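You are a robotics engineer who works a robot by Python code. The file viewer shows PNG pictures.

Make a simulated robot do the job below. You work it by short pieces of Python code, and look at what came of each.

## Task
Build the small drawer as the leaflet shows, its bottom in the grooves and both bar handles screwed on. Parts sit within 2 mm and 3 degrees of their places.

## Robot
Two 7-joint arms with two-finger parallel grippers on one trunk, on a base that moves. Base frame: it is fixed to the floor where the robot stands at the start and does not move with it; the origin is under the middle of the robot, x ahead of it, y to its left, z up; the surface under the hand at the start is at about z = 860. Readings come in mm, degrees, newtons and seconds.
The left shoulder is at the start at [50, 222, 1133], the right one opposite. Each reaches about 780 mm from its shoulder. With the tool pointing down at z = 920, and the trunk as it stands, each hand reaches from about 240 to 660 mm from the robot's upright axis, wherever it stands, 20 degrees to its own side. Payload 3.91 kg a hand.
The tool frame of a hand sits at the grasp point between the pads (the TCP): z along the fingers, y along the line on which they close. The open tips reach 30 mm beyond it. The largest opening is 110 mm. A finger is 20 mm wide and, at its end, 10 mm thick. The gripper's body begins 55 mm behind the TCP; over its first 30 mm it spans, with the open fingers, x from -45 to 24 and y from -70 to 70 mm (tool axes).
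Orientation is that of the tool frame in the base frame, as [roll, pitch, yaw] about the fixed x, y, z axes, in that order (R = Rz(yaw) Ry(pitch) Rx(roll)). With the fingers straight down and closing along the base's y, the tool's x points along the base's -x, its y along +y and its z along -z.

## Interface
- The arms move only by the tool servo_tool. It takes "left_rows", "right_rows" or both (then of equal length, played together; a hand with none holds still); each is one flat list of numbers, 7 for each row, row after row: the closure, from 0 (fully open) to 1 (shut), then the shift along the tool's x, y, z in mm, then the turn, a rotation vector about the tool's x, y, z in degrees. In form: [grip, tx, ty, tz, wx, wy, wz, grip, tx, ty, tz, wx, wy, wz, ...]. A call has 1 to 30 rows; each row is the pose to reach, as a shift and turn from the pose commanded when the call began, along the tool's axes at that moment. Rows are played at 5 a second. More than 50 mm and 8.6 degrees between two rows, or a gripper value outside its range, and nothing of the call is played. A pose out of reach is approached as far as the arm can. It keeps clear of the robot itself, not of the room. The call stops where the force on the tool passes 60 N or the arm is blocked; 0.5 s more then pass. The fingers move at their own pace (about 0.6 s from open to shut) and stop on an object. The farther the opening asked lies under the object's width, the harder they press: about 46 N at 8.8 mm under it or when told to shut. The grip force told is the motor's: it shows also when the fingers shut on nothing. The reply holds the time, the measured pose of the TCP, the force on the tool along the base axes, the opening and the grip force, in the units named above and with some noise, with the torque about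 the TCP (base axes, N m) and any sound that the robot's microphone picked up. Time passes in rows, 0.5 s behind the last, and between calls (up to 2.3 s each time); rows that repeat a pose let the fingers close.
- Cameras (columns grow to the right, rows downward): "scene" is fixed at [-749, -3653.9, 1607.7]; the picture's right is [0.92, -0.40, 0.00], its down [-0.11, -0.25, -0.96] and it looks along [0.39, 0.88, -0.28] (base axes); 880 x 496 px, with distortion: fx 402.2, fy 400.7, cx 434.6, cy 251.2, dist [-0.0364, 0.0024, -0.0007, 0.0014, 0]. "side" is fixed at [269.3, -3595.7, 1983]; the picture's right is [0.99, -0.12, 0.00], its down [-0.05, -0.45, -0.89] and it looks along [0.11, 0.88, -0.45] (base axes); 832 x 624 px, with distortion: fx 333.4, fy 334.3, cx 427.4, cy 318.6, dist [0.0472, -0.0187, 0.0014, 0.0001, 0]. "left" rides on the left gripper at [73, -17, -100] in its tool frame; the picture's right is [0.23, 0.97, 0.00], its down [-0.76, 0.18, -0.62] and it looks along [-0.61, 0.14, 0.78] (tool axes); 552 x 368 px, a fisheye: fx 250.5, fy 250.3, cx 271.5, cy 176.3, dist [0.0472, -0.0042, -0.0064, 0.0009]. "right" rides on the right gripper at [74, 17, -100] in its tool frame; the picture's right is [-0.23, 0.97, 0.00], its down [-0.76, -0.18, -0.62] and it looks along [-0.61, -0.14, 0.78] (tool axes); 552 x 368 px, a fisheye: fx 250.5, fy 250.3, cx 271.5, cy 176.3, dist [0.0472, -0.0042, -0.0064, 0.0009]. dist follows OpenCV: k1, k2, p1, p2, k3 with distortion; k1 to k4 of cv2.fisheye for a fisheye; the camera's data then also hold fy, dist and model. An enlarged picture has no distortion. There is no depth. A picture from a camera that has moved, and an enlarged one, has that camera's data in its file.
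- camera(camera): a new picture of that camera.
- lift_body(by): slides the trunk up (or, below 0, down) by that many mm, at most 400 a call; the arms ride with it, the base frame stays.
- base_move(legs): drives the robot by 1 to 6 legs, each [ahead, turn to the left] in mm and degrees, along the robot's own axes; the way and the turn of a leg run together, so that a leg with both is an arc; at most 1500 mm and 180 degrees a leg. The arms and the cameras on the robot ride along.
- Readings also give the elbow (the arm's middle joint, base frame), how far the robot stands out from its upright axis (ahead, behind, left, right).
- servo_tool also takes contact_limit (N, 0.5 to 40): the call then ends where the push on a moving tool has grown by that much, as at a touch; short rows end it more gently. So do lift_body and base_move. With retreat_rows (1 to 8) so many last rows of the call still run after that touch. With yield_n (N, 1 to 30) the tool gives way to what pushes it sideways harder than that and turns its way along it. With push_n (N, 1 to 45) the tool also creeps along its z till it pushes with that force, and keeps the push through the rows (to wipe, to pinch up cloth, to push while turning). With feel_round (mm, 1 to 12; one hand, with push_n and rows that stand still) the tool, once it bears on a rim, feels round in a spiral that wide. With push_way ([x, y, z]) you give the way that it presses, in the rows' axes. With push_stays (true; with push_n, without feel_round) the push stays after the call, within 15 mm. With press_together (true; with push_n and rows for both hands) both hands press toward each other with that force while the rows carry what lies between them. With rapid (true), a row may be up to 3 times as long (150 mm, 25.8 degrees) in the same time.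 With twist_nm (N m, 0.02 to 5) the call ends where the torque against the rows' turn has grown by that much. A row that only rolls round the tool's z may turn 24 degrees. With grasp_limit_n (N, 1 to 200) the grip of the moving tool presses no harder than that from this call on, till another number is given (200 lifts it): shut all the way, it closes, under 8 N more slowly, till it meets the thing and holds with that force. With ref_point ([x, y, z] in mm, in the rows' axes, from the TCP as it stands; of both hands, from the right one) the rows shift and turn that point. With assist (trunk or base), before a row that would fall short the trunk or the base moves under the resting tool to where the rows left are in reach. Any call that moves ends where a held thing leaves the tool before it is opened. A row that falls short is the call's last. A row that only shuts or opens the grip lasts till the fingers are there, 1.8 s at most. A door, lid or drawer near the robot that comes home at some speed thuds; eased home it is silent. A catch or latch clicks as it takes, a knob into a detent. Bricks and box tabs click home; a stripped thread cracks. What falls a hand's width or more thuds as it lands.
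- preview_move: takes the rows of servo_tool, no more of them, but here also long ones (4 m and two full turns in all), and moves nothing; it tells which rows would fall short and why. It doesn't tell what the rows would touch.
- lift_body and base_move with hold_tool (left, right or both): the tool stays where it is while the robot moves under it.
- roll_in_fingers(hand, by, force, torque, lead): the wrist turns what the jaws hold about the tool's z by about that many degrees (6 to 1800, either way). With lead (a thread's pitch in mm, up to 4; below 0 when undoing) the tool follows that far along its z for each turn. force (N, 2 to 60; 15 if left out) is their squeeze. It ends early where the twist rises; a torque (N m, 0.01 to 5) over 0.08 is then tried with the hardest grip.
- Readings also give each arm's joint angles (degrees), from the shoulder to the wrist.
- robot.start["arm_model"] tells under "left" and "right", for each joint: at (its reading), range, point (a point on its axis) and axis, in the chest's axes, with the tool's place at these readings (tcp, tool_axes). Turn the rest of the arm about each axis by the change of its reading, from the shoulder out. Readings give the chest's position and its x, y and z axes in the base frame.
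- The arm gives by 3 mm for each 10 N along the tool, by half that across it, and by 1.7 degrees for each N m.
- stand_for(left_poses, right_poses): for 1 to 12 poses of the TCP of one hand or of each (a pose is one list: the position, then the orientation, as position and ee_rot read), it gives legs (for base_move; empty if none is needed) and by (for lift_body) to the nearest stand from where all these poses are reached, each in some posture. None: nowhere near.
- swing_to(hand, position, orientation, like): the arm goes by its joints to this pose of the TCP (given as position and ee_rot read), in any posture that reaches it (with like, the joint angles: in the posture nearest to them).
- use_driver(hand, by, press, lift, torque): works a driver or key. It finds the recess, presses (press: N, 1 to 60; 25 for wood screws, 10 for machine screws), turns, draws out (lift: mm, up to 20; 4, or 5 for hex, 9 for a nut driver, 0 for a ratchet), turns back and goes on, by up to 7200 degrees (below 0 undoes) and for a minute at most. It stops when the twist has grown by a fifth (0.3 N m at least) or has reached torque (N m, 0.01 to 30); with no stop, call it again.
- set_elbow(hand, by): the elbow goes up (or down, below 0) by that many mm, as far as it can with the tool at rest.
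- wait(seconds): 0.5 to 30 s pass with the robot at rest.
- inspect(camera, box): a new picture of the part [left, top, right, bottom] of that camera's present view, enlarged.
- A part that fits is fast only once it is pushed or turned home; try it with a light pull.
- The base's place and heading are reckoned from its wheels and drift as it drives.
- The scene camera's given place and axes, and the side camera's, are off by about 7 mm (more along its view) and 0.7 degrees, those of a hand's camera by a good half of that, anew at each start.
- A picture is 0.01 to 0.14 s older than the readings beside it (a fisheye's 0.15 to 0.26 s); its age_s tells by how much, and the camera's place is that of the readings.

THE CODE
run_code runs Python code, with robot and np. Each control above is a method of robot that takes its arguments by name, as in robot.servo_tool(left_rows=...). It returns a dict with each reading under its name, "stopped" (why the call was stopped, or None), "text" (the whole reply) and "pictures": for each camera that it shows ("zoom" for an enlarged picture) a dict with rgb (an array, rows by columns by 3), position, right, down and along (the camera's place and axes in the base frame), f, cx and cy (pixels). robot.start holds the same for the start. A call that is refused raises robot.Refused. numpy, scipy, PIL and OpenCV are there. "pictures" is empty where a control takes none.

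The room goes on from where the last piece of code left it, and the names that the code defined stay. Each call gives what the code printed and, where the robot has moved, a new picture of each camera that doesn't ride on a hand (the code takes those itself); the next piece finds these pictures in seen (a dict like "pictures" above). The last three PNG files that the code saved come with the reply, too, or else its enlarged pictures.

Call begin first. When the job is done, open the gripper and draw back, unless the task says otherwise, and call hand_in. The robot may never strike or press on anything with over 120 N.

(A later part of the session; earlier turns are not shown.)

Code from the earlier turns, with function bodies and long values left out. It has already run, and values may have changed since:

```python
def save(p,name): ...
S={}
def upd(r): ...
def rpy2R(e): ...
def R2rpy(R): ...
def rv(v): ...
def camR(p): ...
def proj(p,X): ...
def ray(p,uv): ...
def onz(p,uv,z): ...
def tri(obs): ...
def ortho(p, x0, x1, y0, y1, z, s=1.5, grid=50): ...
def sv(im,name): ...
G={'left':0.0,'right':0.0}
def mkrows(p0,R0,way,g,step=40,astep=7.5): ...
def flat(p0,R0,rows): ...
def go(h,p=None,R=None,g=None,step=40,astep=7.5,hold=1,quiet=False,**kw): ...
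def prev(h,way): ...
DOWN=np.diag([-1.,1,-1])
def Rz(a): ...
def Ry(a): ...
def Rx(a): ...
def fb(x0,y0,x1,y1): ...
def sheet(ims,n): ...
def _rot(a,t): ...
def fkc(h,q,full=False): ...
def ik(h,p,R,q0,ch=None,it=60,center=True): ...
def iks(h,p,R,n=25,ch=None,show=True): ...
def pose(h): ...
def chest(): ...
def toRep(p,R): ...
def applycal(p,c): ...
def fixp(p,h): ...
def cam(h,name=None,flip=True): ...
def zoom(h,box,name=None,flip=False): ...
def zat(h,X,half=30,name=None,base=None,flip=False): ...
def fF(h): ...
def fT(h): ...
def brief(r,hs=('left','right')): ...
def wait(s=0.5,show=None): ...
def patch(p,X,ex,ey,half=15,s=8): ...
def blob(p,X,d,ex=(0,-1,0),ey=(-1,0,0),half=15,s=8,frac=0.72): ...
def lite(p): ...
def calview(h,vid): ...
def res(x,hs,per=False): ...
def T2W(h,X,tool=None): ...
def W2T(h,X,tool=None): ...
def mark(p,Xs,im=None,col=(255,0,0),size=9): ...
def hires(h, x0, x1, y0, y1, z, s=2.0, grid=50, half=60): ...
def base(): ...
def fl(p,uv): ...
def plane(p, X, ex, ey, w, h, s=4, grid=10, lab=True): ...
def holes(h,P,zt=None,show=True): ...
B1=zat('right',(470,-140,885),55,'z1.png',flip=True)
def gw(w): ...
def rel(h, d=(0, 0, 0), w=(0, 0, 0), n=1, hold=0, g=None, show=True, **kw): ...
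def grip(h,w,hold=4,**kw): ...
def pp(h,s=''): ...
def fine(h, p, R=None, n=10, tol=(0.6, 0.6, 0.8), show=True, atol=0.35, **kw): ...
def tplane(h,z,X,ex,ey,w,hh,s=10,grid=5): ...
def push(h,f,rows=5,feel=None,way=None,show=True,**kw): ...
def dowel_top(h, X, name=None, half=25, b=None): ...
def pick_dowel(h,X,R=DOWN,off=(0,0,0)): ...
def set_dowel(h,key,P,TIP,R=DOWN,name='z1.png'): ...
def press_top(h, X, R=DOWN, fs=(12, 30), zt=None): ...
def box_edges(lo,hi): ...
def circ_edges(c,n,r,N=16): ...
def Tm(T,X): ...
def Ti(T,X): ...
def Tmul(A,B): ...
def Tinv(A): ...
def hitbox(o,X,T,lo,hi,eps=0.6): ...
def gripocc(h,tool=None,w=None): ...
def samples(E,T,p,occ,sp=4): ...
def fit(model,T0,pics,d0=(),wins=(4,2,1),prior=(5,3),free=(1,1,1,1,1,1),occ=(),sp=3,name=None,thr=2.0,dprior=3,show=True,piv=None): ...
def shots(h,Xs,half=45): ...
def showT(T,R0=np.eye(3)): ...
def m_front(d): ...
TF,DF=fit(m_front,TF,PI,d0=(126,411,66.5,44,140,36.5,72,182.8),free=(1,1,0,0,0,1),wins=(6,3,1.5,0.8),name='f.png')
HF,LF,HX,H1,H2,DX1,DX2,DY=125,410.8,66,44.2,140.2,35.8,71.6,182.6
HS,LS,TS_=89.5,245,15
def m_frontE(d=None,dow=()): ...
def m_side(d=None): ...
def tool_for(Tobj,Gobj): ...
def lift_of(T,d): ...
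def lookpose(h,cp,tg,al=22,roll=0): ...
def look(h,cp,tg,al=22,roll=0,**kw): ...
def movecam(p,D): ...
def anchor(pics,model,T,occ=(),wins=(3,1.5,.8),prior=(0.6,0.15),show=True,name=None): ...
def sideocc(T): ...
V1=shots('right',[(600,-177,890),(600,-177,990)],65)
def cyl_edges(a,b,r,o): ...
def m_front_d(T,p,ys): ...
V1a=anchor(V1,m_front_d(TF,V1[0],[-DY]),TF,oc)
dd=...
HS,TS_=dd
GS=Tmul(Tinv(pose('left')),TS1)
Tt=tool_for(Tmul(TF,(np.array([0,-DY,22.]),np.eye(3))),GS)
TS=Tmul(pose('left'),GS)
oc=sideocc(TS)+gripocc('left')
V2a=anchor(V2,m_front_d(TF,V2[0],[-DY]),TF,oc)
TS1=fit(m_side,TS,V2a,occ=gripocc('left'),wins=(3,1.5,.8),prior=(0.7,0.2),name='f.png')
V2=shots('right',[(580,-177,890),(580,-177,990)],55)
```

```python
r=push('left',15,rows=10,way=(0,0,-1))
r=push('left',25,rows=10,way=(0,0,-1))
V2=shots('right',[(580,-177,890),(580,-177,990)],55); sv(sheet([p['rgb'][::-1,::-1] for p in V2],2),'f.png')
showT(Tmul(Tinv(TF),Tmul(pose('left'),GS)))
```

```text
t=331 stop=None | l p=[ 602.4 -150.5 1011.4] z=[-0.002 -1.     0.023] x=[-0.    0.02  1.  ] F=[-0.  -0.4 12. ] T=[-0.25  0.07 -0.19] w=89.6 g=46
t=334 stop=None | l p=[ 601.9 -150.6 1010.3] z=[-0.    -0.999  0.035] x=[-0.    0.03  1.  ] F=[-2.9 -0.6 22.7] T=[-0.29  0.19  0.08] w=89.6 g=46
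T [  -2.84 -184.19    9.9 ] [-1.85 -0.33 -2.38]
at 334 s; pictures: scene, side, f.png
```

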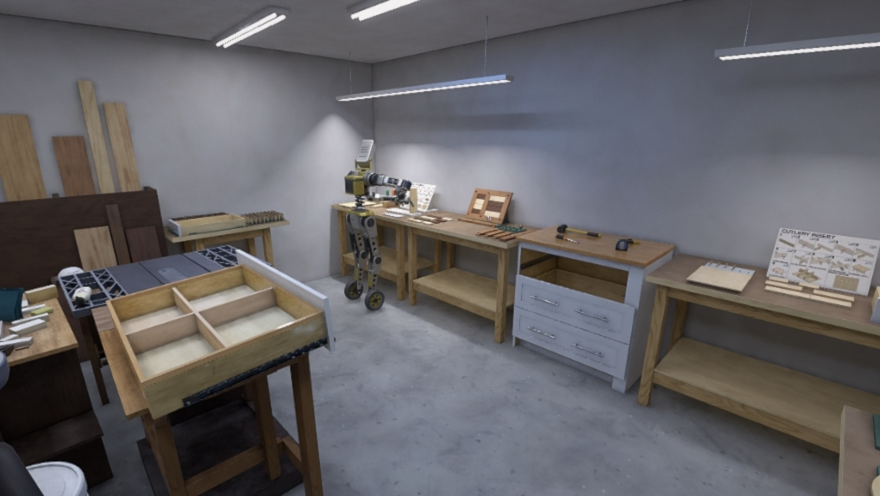

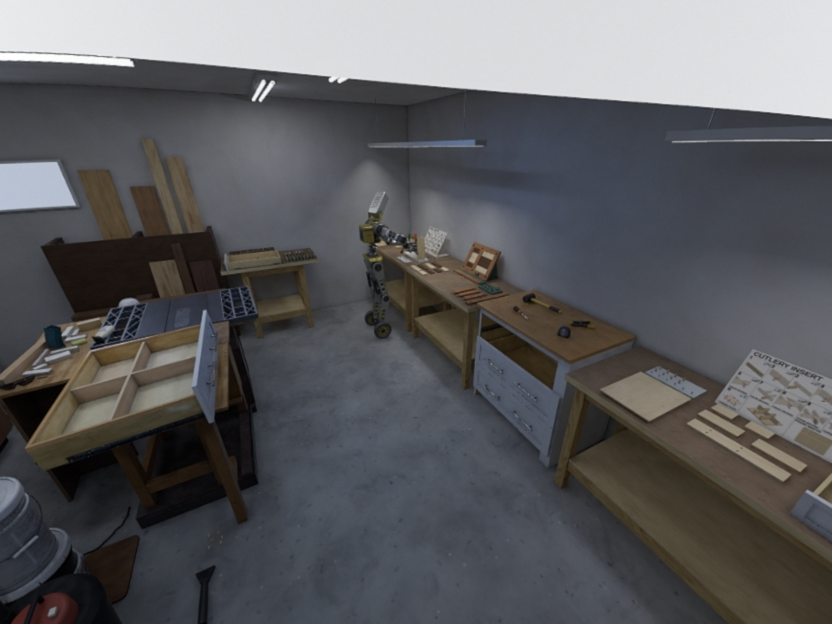

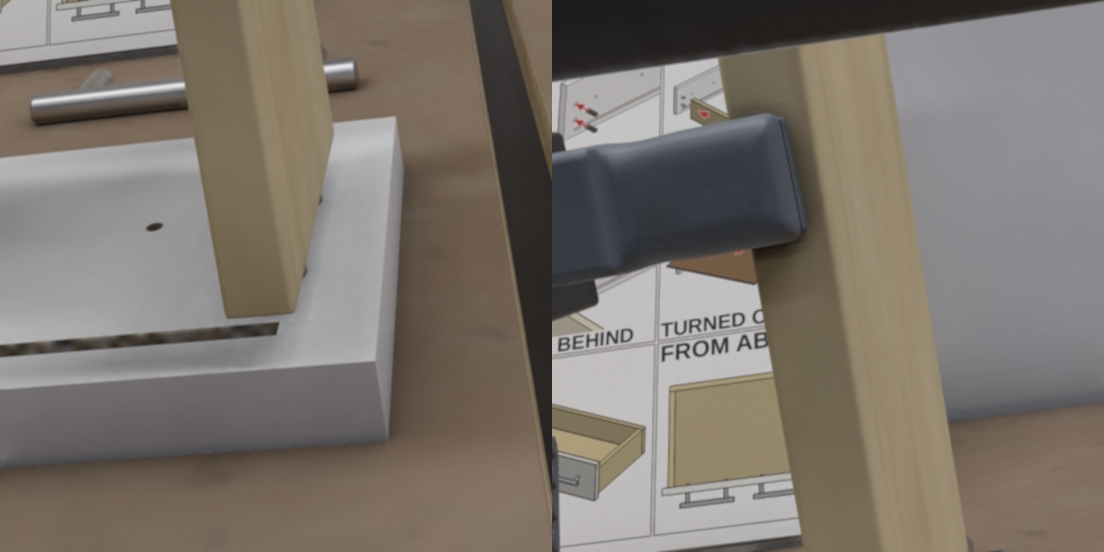

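```python
push('left',1,rows=10,way=(0,0,-1))
grip('left',110); rel('left',(0,70,10),n=3,hold=1)
def m_FS(gap=0,gap2=None):
    E=m_frontE()+box_edges((0,-DY-TS_/2,gap),(HS,-DY+TS_/2,gap+LS))
    if gap2 is not None: E+=box_edges((0,DY-TS_/2,gap2),(HS,DY+TS_/2,gap2+LS))
    return E
V2=shots('right',[(580,-177,890),(580,-177,990),(580,-70,880),(580,80,880)],55)
TF0=(TF[0]+[-8,-2,0],Rz(-2.3)@TF[1])
oc=sideocc(Tmul(TF0,(np.array([0,-DY,10.]),np.eye(3))))+gripocc('left')
TF1=fit(m_frontE,TF0,V2,occ=oc,free=(1,1,0,0,0,1),wins=(8,4,2,1)); showT(TF1)
TS1=fit(m_side,Tmul(TF1,(np.array([0,-DY,10.]),np.eye(3))),V2,prior=(1,1),wins=(4,2,1),name='f.png'); showT(Tmul(Tinv(TF1),TS1)); print(Tm(TS1,(53.7,0,LS)))
```

```text
t=336 stop=None | l p=[ 603.1 -150.2 1011.6] z=[ 0.005 -1.     0.014] x=[-0.    0.01  1.  ] F=[-1.9  0.1 -1.1] T=[-0.22 -0.   -0.01] w=89.6 g=46
t=337 stop=None | l p=[ 602.7 -148.9 1009.5] z=[ 0.    -1.     0.006] x=[0.   0.01 1.  ] F=[-0.2  0.2  0.4] T=[ 0.02 -0.02  0.03] w=109.6 g=0
t=338 stop=None | l p=[ 603.6  -79.9 1019.3] z=[ 0.004 -1.     0.006] x=[0.   0.01 1.  ] F=[0.8 0.9 0. ] T=[-0.02 -0.    0.  ] w=109.6 g=0
fit n=843 med=0.16 in0.4=80% dx [13.74  3.89  0.  ] dw [0.   0.   0.74] dims []
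T [558.25   7.39 876.6 ] [0.   0.   0.22]
fit n=172 med=0.05 in0.4=96% dx [-0.46 -0.63  0.07] dw [ 0.5  -0.87 -0.02] dims []
T [  -0.46 -183.23   10.07] [ 0.5  -0.88 -0.02]
[ 608.45 -177.8  1132.46]
at 338 s; pictures: scene, side, f.png
```

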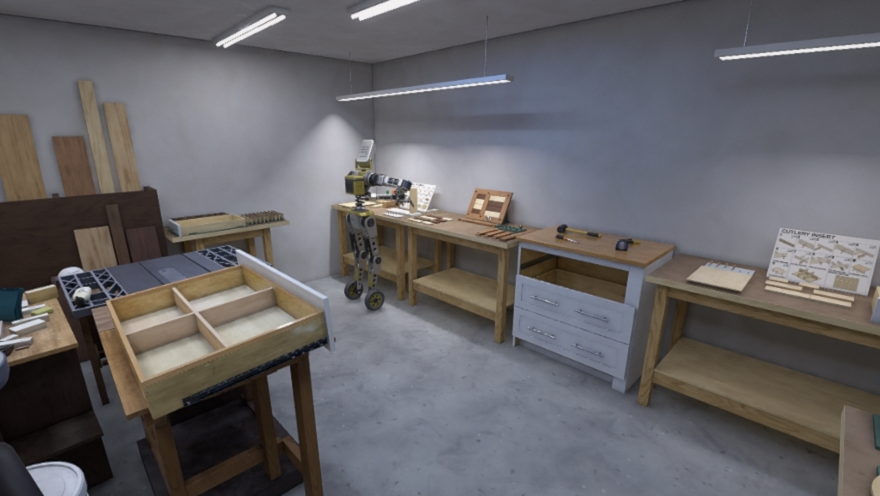

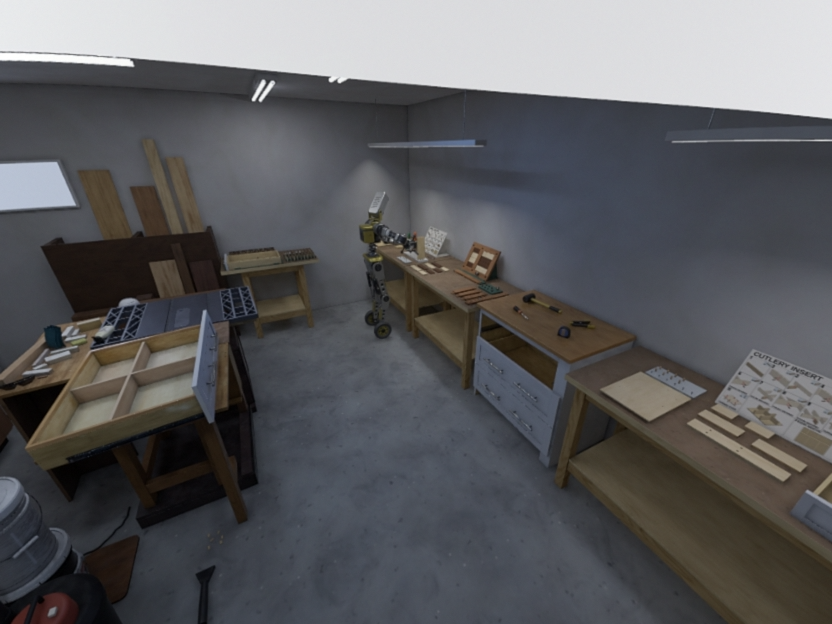

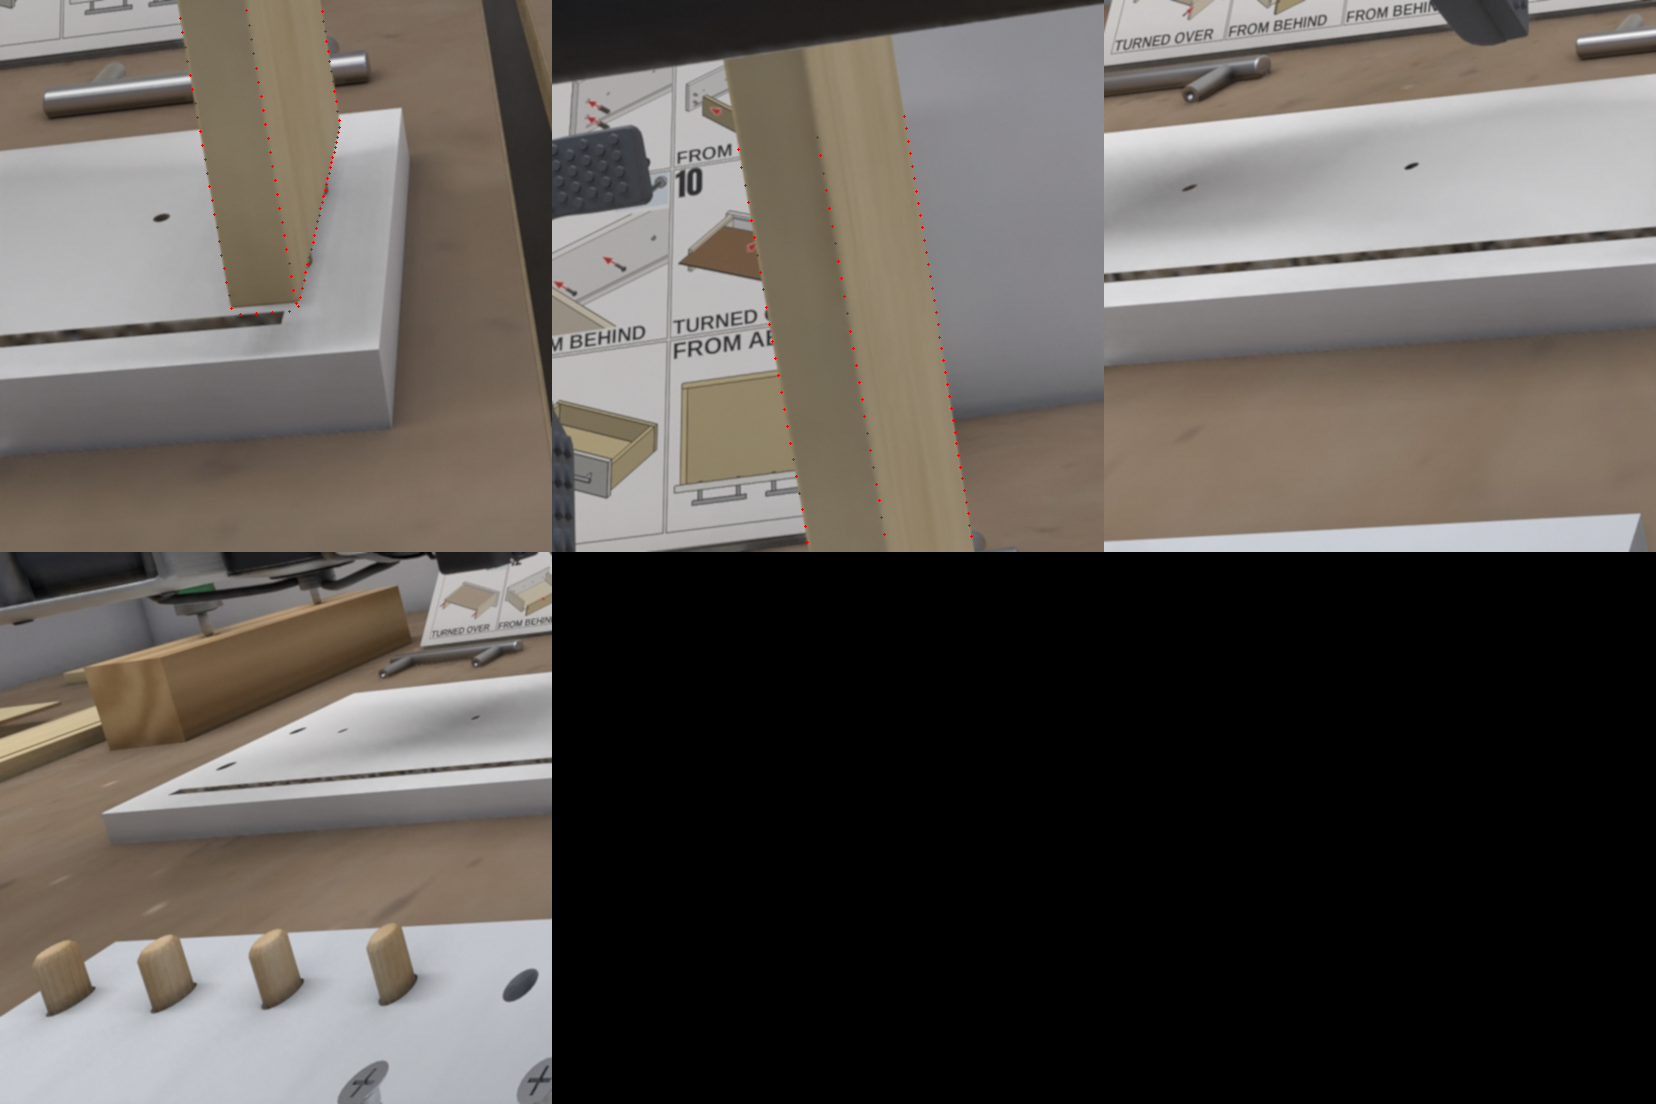

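```python
TF=TF1
go('left',(600,40,1040),quiet=True)
go('right',(430,-260,1100),Ry(-20)@DOWN,quiet=True)
go('right',(450,-230,1210),Rz(90)@DOWN,g=gw(8),quiet=True)
go('right',(610,-178,1195),Rz(90)@DOWN,hold=3); print(S['right_joint angles'])
P=shots('right',[(605,-178,1120)],80)
TSx=fit(m_side,TS1,P,prior=(2,1),wins=(4,2,1),name='f.png',piv=Tm(TS1,(53.7,0,LS))); print(Tm(TSx,(53.7,0,LS)))
```

```text
t=344 stop=None | r p=[ 609.4 -176.9 1198.6] z=[ 0.005 -0.005 -1.   ] x=[ 0.   -1.    0.01] F=[ 0.2 -1.   0.5] T=[ 0.03 -0.01 -0.01] w=8.0 g=0
[112.3, 35.5, -96.0, 83.6, 107.0, -99.1, -41.3]
fit n=82 med=0.02 in0.4=98% dx [-3.18 -5.08 11.66] dw [-0.27  0.77  1.24] dims []
[ 605.27 -182.88 1144.11]
at 344 s; pictures: scene, side, f.png
```

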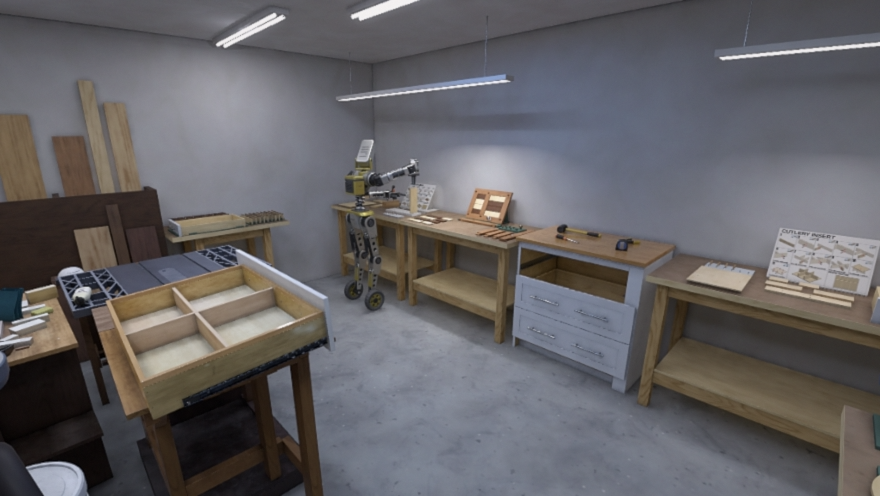

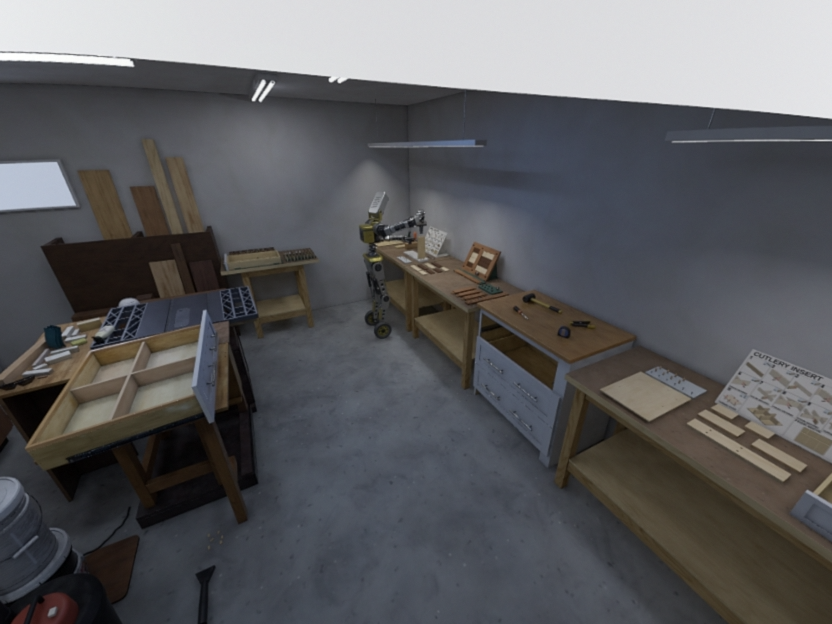

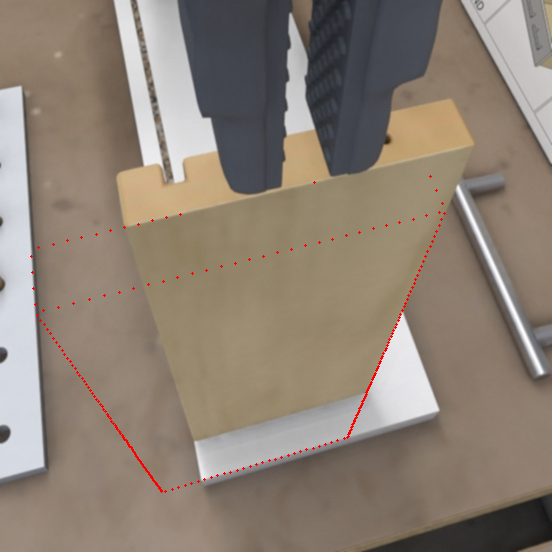

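```python
p=P[0]
for z in (1126,1132):
    cs=[onz(*fl(p,uv),z) for uv in [(127,227),(474,146),(117,174),(453,99)]]; print(z,np.array(cs).round(1).tolist(),np.linalg.norm(cs[0]-cs[1]))
print([onz(*fl(p,uv),886).round(1) for uv in [(196,440),(366,393)]],[onz(*fl(p,uv),876.6).round(1) for uv in [(202,481),(439,412)]])
```

```text
1126 [[570.5, -168.1, 1126.0], [661.8, -165.9, 1126.0], [569.7, -153.1, 1126.0], [662.1, -150.8, 1126.0]] 91.34555149138095
1132 [[571.0, -171.0, 1132.0], [659.1, -168.9, 1132.0], [570.2, -156.6, 1132.0], [659.4, -154.3, 1132.0]] 88.14178839975501
[array([ 570.7, -170.1,  886. ]), array([ 658.8, -168.4,  886. ])] [array([ 570.1, -186.6,  876.6]), array([ 694.3, -183.6,  876.6])]
at 344 s; pictures: none, as the robot has not moved
```

```python
print('tray corner now',onz(*fl(p,(47,467)),869.5),'before',onz(*fl(B1,(360,168)),869.5), base(), chest()[0])
print('handle end now',onz(*fl(p,(541,372)),865))
PL=shots('left',[(610,-170,890)],70); sv(PL[0]['rgb'],'z1.png')
zoom('side',[395,225,445,270],'z2.png');
```

```text
tray corner now [ 495.28 -161.97  869.5 ] before [ 494.16 -162.98  869.5 ] [118.41  -0.96   0.1 ] [ 119.99    1.02 1243.5 ]
handle end now [ 758.83 -175.5   865.  ]
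at 344 s; pictures: z1.png, z2.png
```

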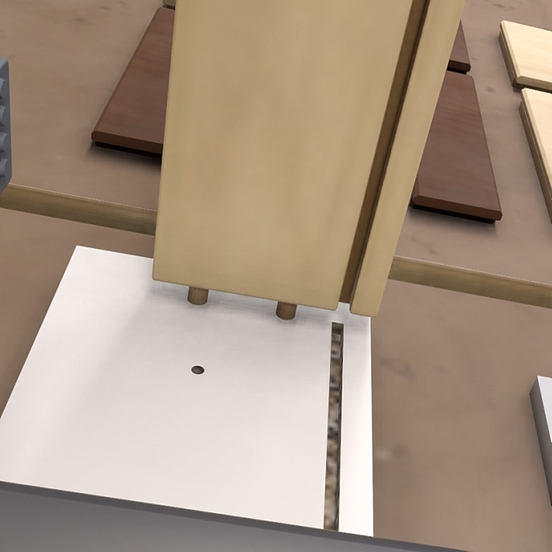

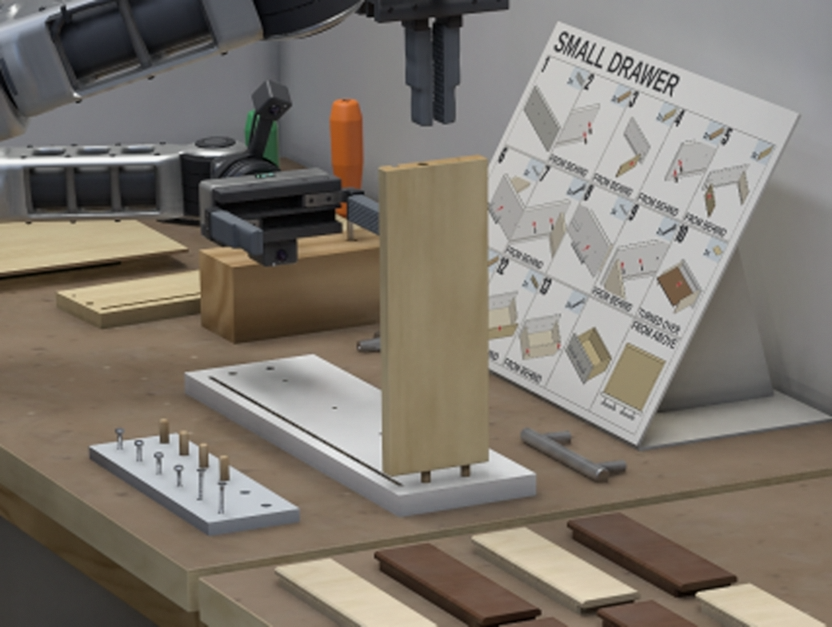

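```python
def hpos(h,X,d=4.7):
    z=zat(h,X,30); Y,dd,im=blob(z,X,d,half=25,s=6); return Y
X=np.array([633,-121,876.6])
for i in range(5):
    Y=hpos('left',X); print(S['t'],Y); X=Y if Y is not None else X; wait(2.5)
```

```text
344.1 [ 636.76 -122.03  876.6 ]
346.6 [ 636.72 -122.24  876.6 ]
349.1 [ 636.74 -122.25  876.6 ]
351.6 [ 636.74 -122.23  876.6 ]
354.1 [ 636.74 -122.23  876.6 ]
at 357 s; pictures: scene, side, 679_zoom.png, 682_zoom.png, 685_zoom.png
```

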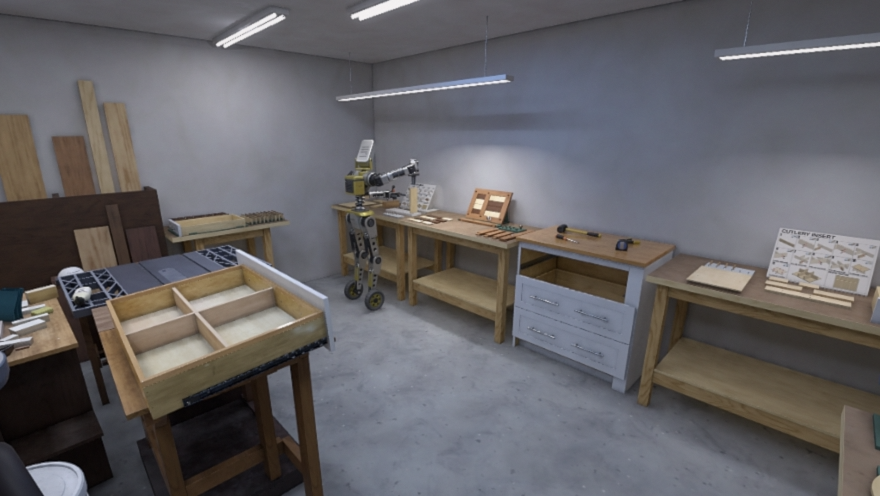

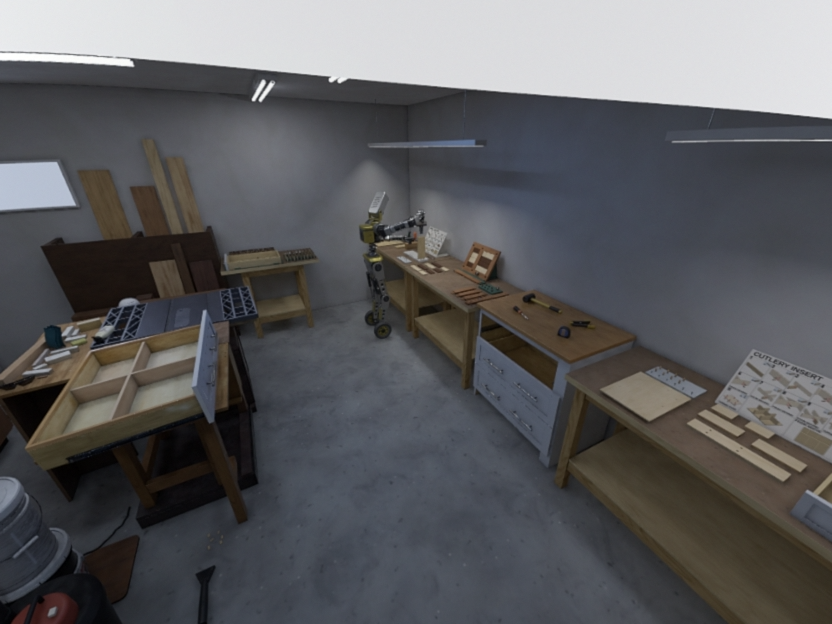

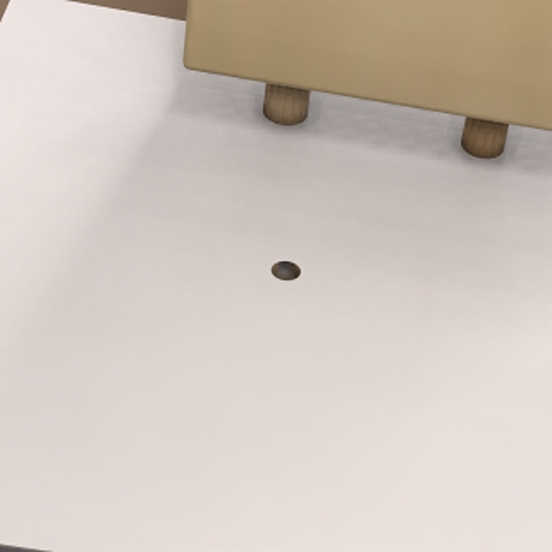

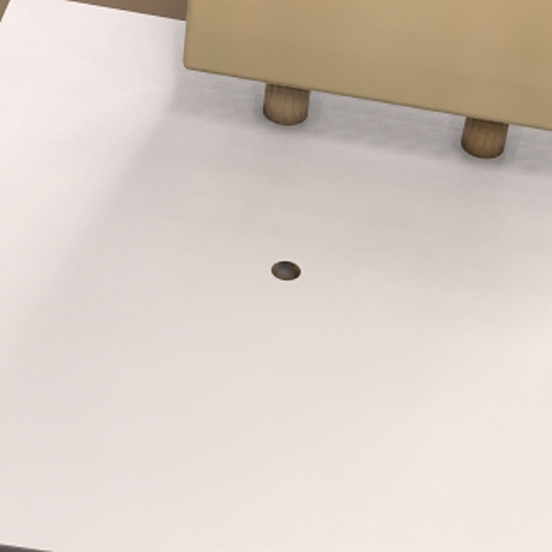

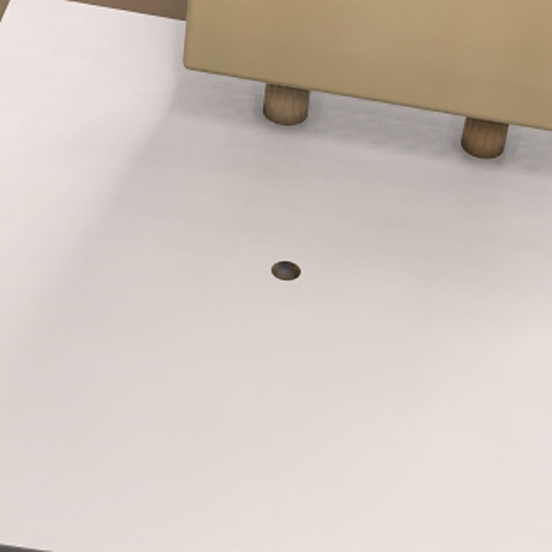

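```python
Rp=Rz(91.4)@DOWN
fine('right',(623.5,-160.8,1175),Rp,tol=(1.5,0.8,2))
rel('right',(0,0,-20),n=8,contact_limit=3)
ims=[]
for f in (15,30,44):
    push('right',f,rows=12); ims.append(zat('left',(620,-155,885),35)['rgb'])
sv(sheet(ims,3),'z1.png')
```

```text
tries 1 t=358 stop=None | r p=[ 624.3 -161.6 1174.3] z=[-0.004  0.002 -1.   ] x=[ 0.02 -1.   -0.  ] F=[-0.3  0.7  0. ] T=[0.   0.01 0.  ] w=8.0 g=0
t=360 stop=stopped in row 6 (right hand): the force on the tool changed by as much as was asked; the commanded pose now lies on the row's line, as far along as the tool got | r p=[ 623.9 -161.3 1165.2] z=[-0.004  0.002 -1.   ] x=[ 0.02 -1.   -0.  ] F=[ 1.   0.4 -0.6] T=[-0.01  0.01 -0.05] w=8.0 g=0
   stopped in row 6 (right hand): the force on the tool changed by as much as was asked; the commanded pose now lies on the row's line, as far along as the tool got
t=362 stop=None | r p=[ 623.6 -160.8 1164.3] z=[ 0.005  0.002 -1.   ] x=[ 0.02 -1.   -0.  ] F=[ 0.1 -0.5 15.6] T=[-0.13  0.08 -0.03] w=8.0 g=0
t=365 stop=None | r p=[ 622.7 -160.4 1163.4] z=[ 0.009  0.002 -1.   ] x=[ 0.02 -1.   -0.  ] F=[-0.1 -2.6 30.3] T=[-0.22  0.2   0.04] w=8.0 g=0
t=368 stop=None | r p=[ 621.8 -160.5 1159.4] z=[ 0.01  0.   -1.  ] x=[ 0.02 -1.    0.  ] F=[-0.2 -4.  43.1] T=[-0.34  0.34  0.02] w=8.0 g=0
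at 368 s; pictures: scene, side, z1.png
```

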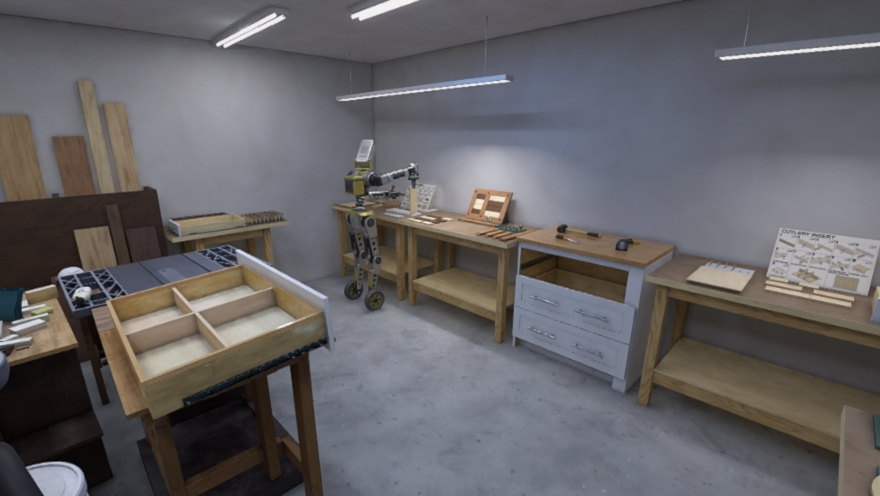

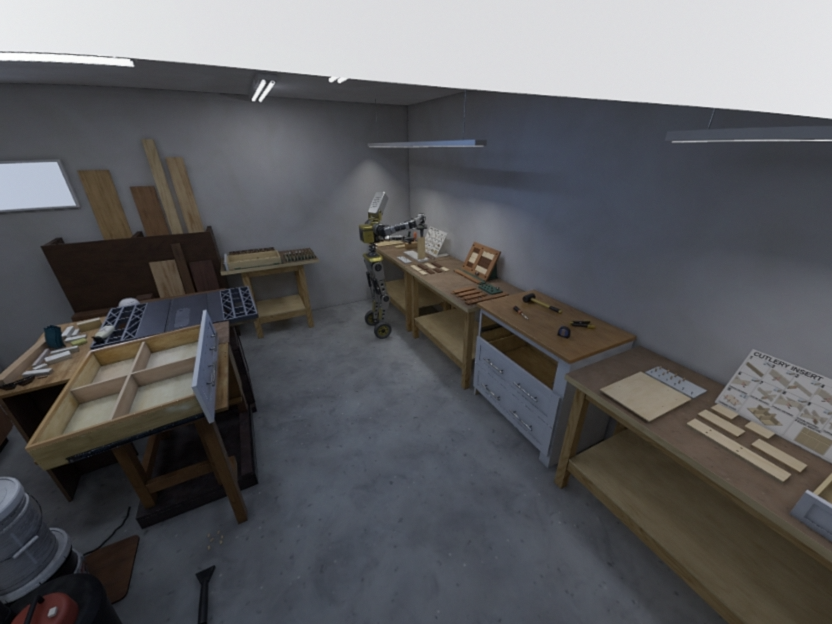

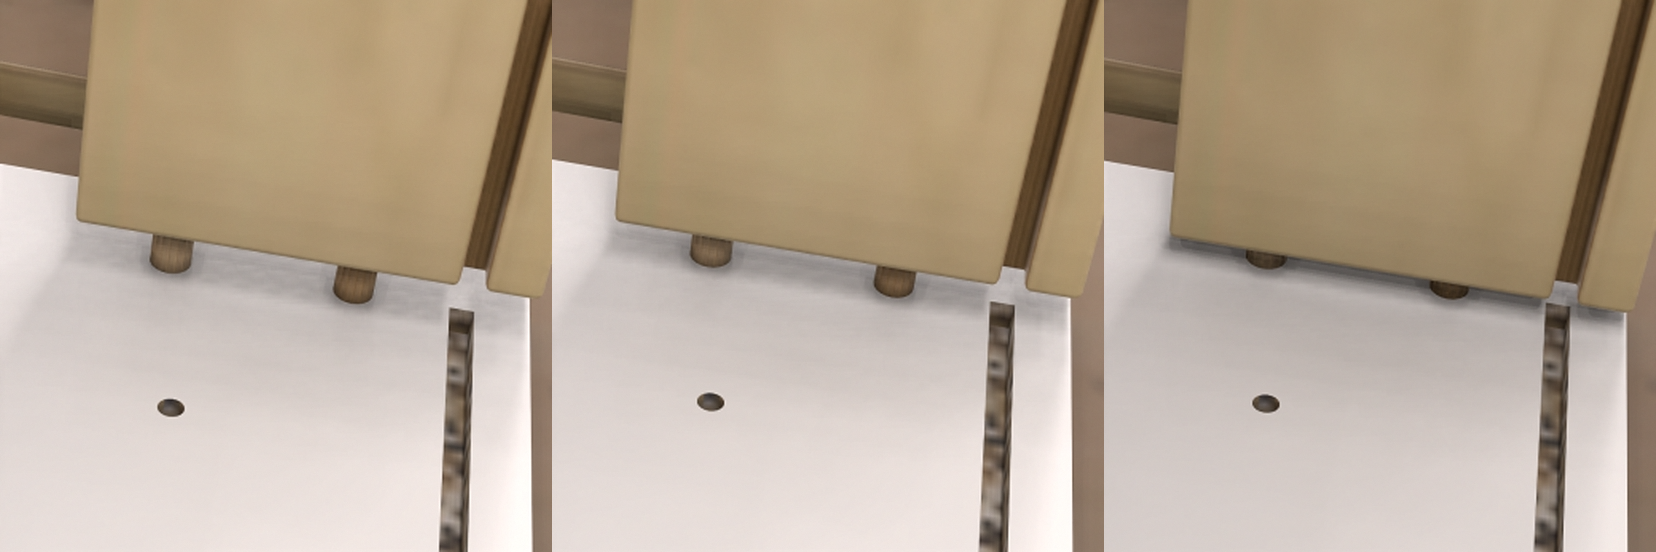

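```python
push('right',45,rows=15); ims=[zat('left',(620,-155,885),35)['rgb']]
for i in range(8):
    if fF('right')[2]>54: break
    r=rel('right',(0,0,-1.5),n=2,hold=3)
    if r['stopped']: break
ims.append(zat('left',(620,-155,885),35)['rgb']); sv(sheet(ims,2),'z1.png')
```

```text
t=371 stop=None | r p=[ 621.6 -160.4 1159.1] z=[ 0.014  0.    -1.   ] x=[ 0.02 -1.    0.  ] F=[ 0.2 -4.4 46.5] T=[-0.35  0.5   0.02] w=8.0 g=0
t=372 stop=None | r p=[ 621.9 -160.7 1158.9] z=[ 0.012  0.002 -1.   ] x=[ 0.02 -1.   -0.  ] F=[-1.2 -3.7 45.9] T=[-0.34  0.55  0.02] w=8.1 g=1
t=373 stop=None | r p=[ 622.5 -160.8 1157.8] z=[ 0.014  0.    -1.   ] x=[ 0.02 -1.    0.  ] F=[ 0.5 -4.4 49.2] T=[-0.38  0.44 -0.01] w=8.0 g=0
t=374 stop=None | r p=[ 622.4 -160.9 1157.5] z=[ 0.014  0.    -1.   ] x=[ 0.02 -1.    0.  ] F=[ 0.1 -4.8 51.6] T=[-0.35  0.46  0.01] w=8.0 g=0
t=375 stop=None | r p=[ 622.7 -159.4 1156.6] z=[ 0.014  0.    -1.   ] x=[ 0.02 -1.    0.  ] F=[ 0.8 -5.7 54. ] T=[-0.41  0.53  0.02] w=7.9 g=0
t=376 stop=None | r p=[ 622.7 -159.3 1156.2] z=[ 0.014  0.    -1.   ] x=[ 0.02 -1.    0.  ] F=[ 0.6 -4.1 55.7] T=[-0.43  0.57  0.02] w=8.0 g=0
at 376 s; pictures: scene, side, z1.png
```

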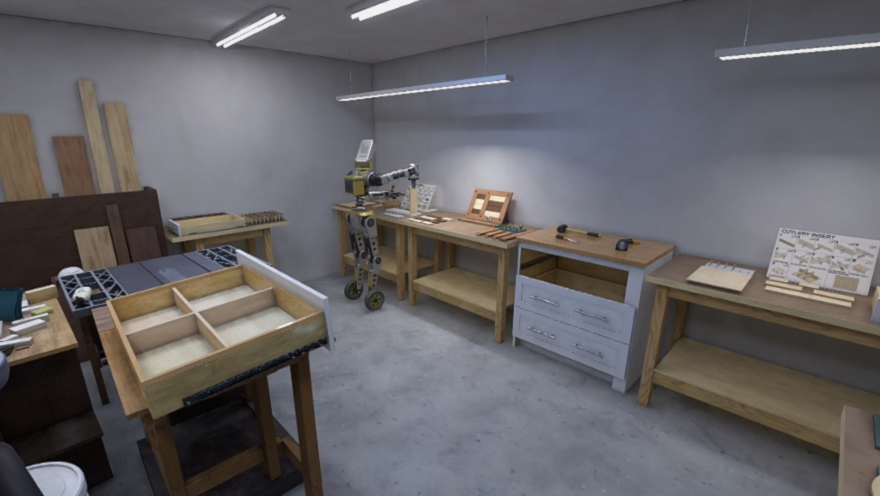

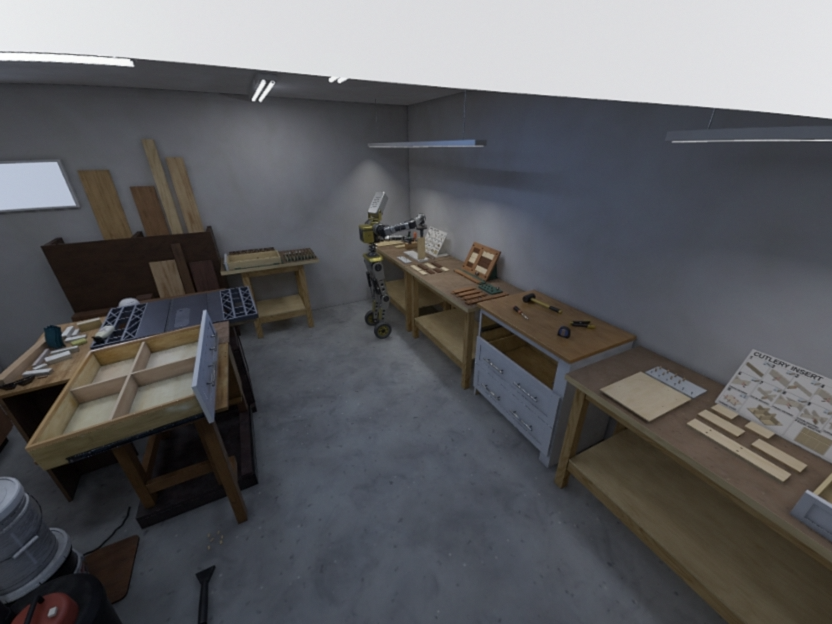

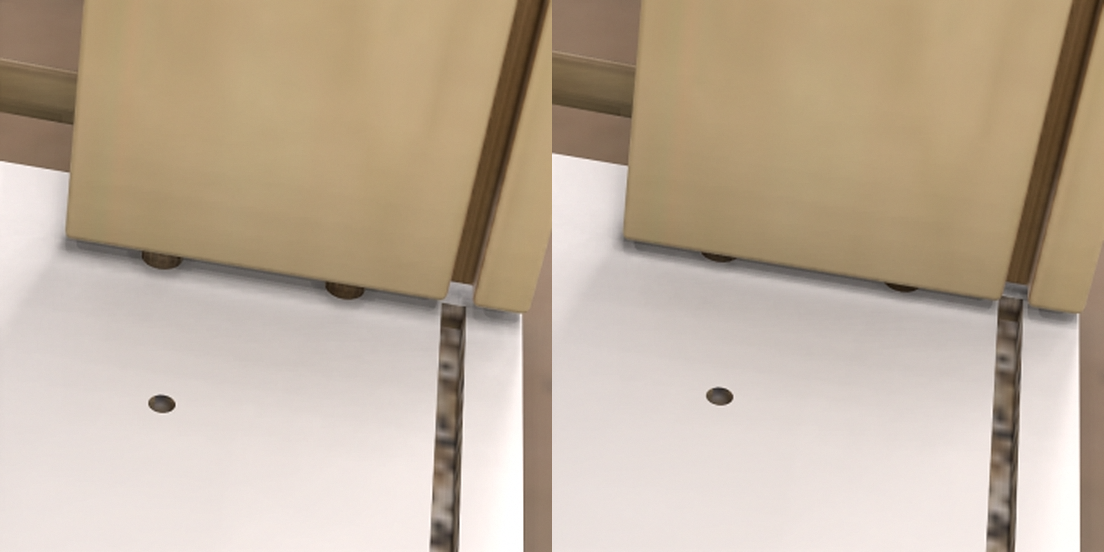

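```python
rel('right',(0,-2.5,4),n=2,hold=3)
RL=Rz(1.4)@np.array([[0,0,1],[-1,0,0],[0,-1,0.]]).T
go('left',(614,-70,1010),RL,quiet=True); fine('left',(615.2,-142,1010),RL,tol=(1,1.5,3))
grip('left',70,hold=5)
def both(dl,dr,n=2,hold=3,show=True,**kw):
    rows={}
    for h,d in (('left',dl),('right',dr)):
        d=pose(h)[1].T@np.array(d,float); o=[]
        for i in list(range(1,n+1))+[n]*hold: o+=[float(G[h])]+[float(x) for x in d*i/n]+[0,0,0]
        rows[h+'_rows']=o
    r=upd(robot.servo_tool(**rows,**kw))
    if show: print(r['stopped'],'L',np.round(pose('left')[0],1),np.round(fF('left'),1),'R',np.round(pose('right')[0],1),np.round(fF('right'),1))
    return r
def press2(n=10,fl_=24,fr_=52):
    for i in range(n):
        FL,FR=fF('left'),fF('right')
        dl=np.array([np.clip(FL[0]*0.1,-1,1),np.clip(FL[1]*0.2,-1,1),-np.clip((fl_-FL[2])*0.16,-1,2.0)])
        dr=np.array([np.clip(FR[0]*0.1,-1,1),np.clip(FR[1]*0.15,-1,1),-np.clip((fr_-FR[2])*0.28,-1,2.0)])
        r=both(dl,dr)
        if r['stopped']: break
press2(9)
```

```text
t=377 stop=None | r p=[ 621.3 -160.6 1156.5] z=[ 0.012  0.004 -1.   ] x=[ 0.02 -1.   -0.  ] F=[ 0.1 -0.9 47.3] T=[-0.24  0.4  -0.04] w=8.0 g=0
tries 7 t=386 stop=None | l p=[ 616.1 -142.4 1011.1] z=[ 0.024 -1.     0.001] x=[0. 0. 1.] F=[0.1 0.5 0.1] T=[-0.01  0.01  0.02] w=109.6 g=0
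t=387 stop=None | l p=[ 614.  -142.6 1010. ] z=[ 0.014 -1.     0.002] x=[-0.  0.  1.] F=[-2.4 -2.1 -0.3] T=[-0.23 -0.1  -0.12] w=89.8 g=46
None L [ 614.  -142.5 1009.9] [ 0.1 -1.2  0.9] R [ 621.3 -160.6 1156.3] [-0.9 -1.7 51. ]
None L [ 613.9 -142.5 1009.9] [-0.8 -0.5  5.1] R [ 621.2 -160.4 1156.3] [-0.5 -0.9 50.7]
None L [ 613.9 -142.5 1009.5] [-4.5  1.3  9.9] R [ 621.1 -160.4 1156. ] [ 1.4 -1.5 47.9]
None L [ 613.6 -142.4 1008.7] [-1.4  0.1 11.3] R [ 621.2 -161.7 1156.1] [ 0.3 -0.6 49.3]
None L [ 613.5 -143.3 1008.8] [-3.   1.  13.4] R [ 620.8 -160.  1156.1] [ 0.   0.  50.2]
None L [ 614.6 -141.7 1008.2] [ 0.8 -1.4 14.4] R [ 620.8 -159.9 1155.6] [-1.6 -0.9 51.2]
None L [ 614.4 -141.9 1008. ] [-1.3  2.1 16.4] R [ 622.4 -161.4 1153.7] [ 1.9 -0.7 50.3]
None L [ 614.1 -143.2 1006.3] [ 1.  -0.2 17. ] R [ 622.5 -161.2 1153.3] [ 0.   0.  52.1]
None L [ 614.  -143.1 1006.2] [ 0.1  0.2 16.6] R [ 622.5 -161.2 1153.2] [-0.2 -0.2 51. ]
at 397 s; pictures: scene, side
```

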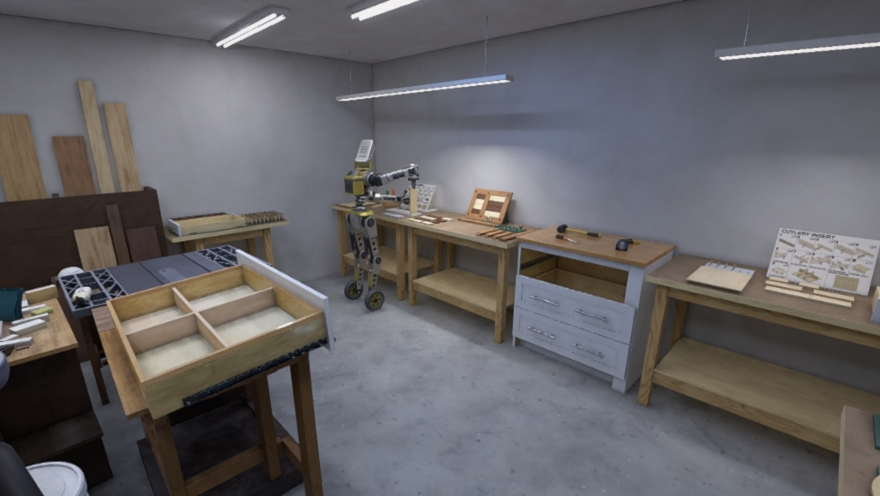

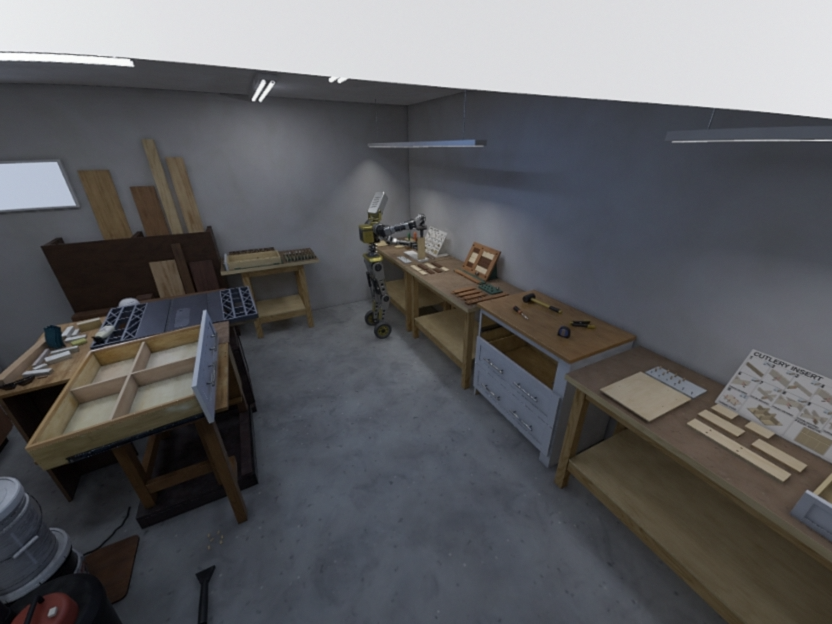

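```python
press2(7,fl_=32,fr_=53)
push('left',1,rows=10,way=(0,0,-1))
grip('left',110); rel('left',(0,70,10),n=3,hold=1,show=False); go('left',(610,40,1020),quiet=True,hold=3)
zat('left',(620,-155,885),35,'z1.png'); brief(wait())
```

```text
None L [ 614.  -143.1 1005.8] [ 0.6  0.7 19.2] R [ 621.1 -161.3 1153.7] [ 0.5  0.  50.9]
None L [ 615.  -143.4 1006. ] [-0.6  1.1 21.1] R [ 621.  -161.2 1153.2] [ 0.8 -1.5 51.3]
None L [ 614.3 -141.9 1004.6] [-0.4  1.8 24.4] R [ 621.8 -161.8 1153.3] [ 0.7 -2.2 52. ]
None L [ 614.4 -142.  1004.2] [-0.9 -0.2 25.8] R [ 621.9 -161.9 1153.2] [ 1.2 -0.7 53. ]
None L [ 614.9 -143.3 1005. ] [ 3.4  1.2 27.3] R [ 621.8 -161.9 1153.2] [ 0.  -2.  54.6]
None L [ 615.  -143.4 1004.7] [-1.5 -0.7 27.2] R [ 621.8 -161.9 1153.2] [ 1.3 -2.4 51.4]
None L [ 614.9 -143.5 1004.5] [ 0.1  0.1 28.5] R [ 621.7 -162.2 1153.2] [ 2.2  1.  53.9]
t=407 stop=None | l p=[ 614.9 -143.3 1005.2] z=[ 0.028 -1.     0.003] x=[-0.  0.  1.] F=[ 2.  -5.9  1.9] T=[-0.01  0.    0.28] w=89.8 g=46
t=410 stop=None | l p=[ 615.  -143.5 1010.4] z=[ 0.028 -1.     0.   ] x=[0. 0. 1.] F=[-0.3  0.1  0. ] T=[-0.03 -0.02 -0.01] w=109.8 g=0
t=413 stop=None | l p=[ 612.3   36.6 1019.3] z=[ 0.017 -1.     0.   ] x=[-0. -0.  1.] F=[-0.1 -0.2  0.2] T=[-0.01 -0.01  0.01] w=109.8 g=0 | r p=[ 621.3 -162.3 1153. ] z=[ 0.01   0.007 -1.   ] x=[ 0.03 -1.   -0.01] F=[-2.7 -0.3 51.2] T=[-0.18  0.43 -0.02] w=8.4 g=1
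at 413 s; pictures: scene, side, z1.png
```

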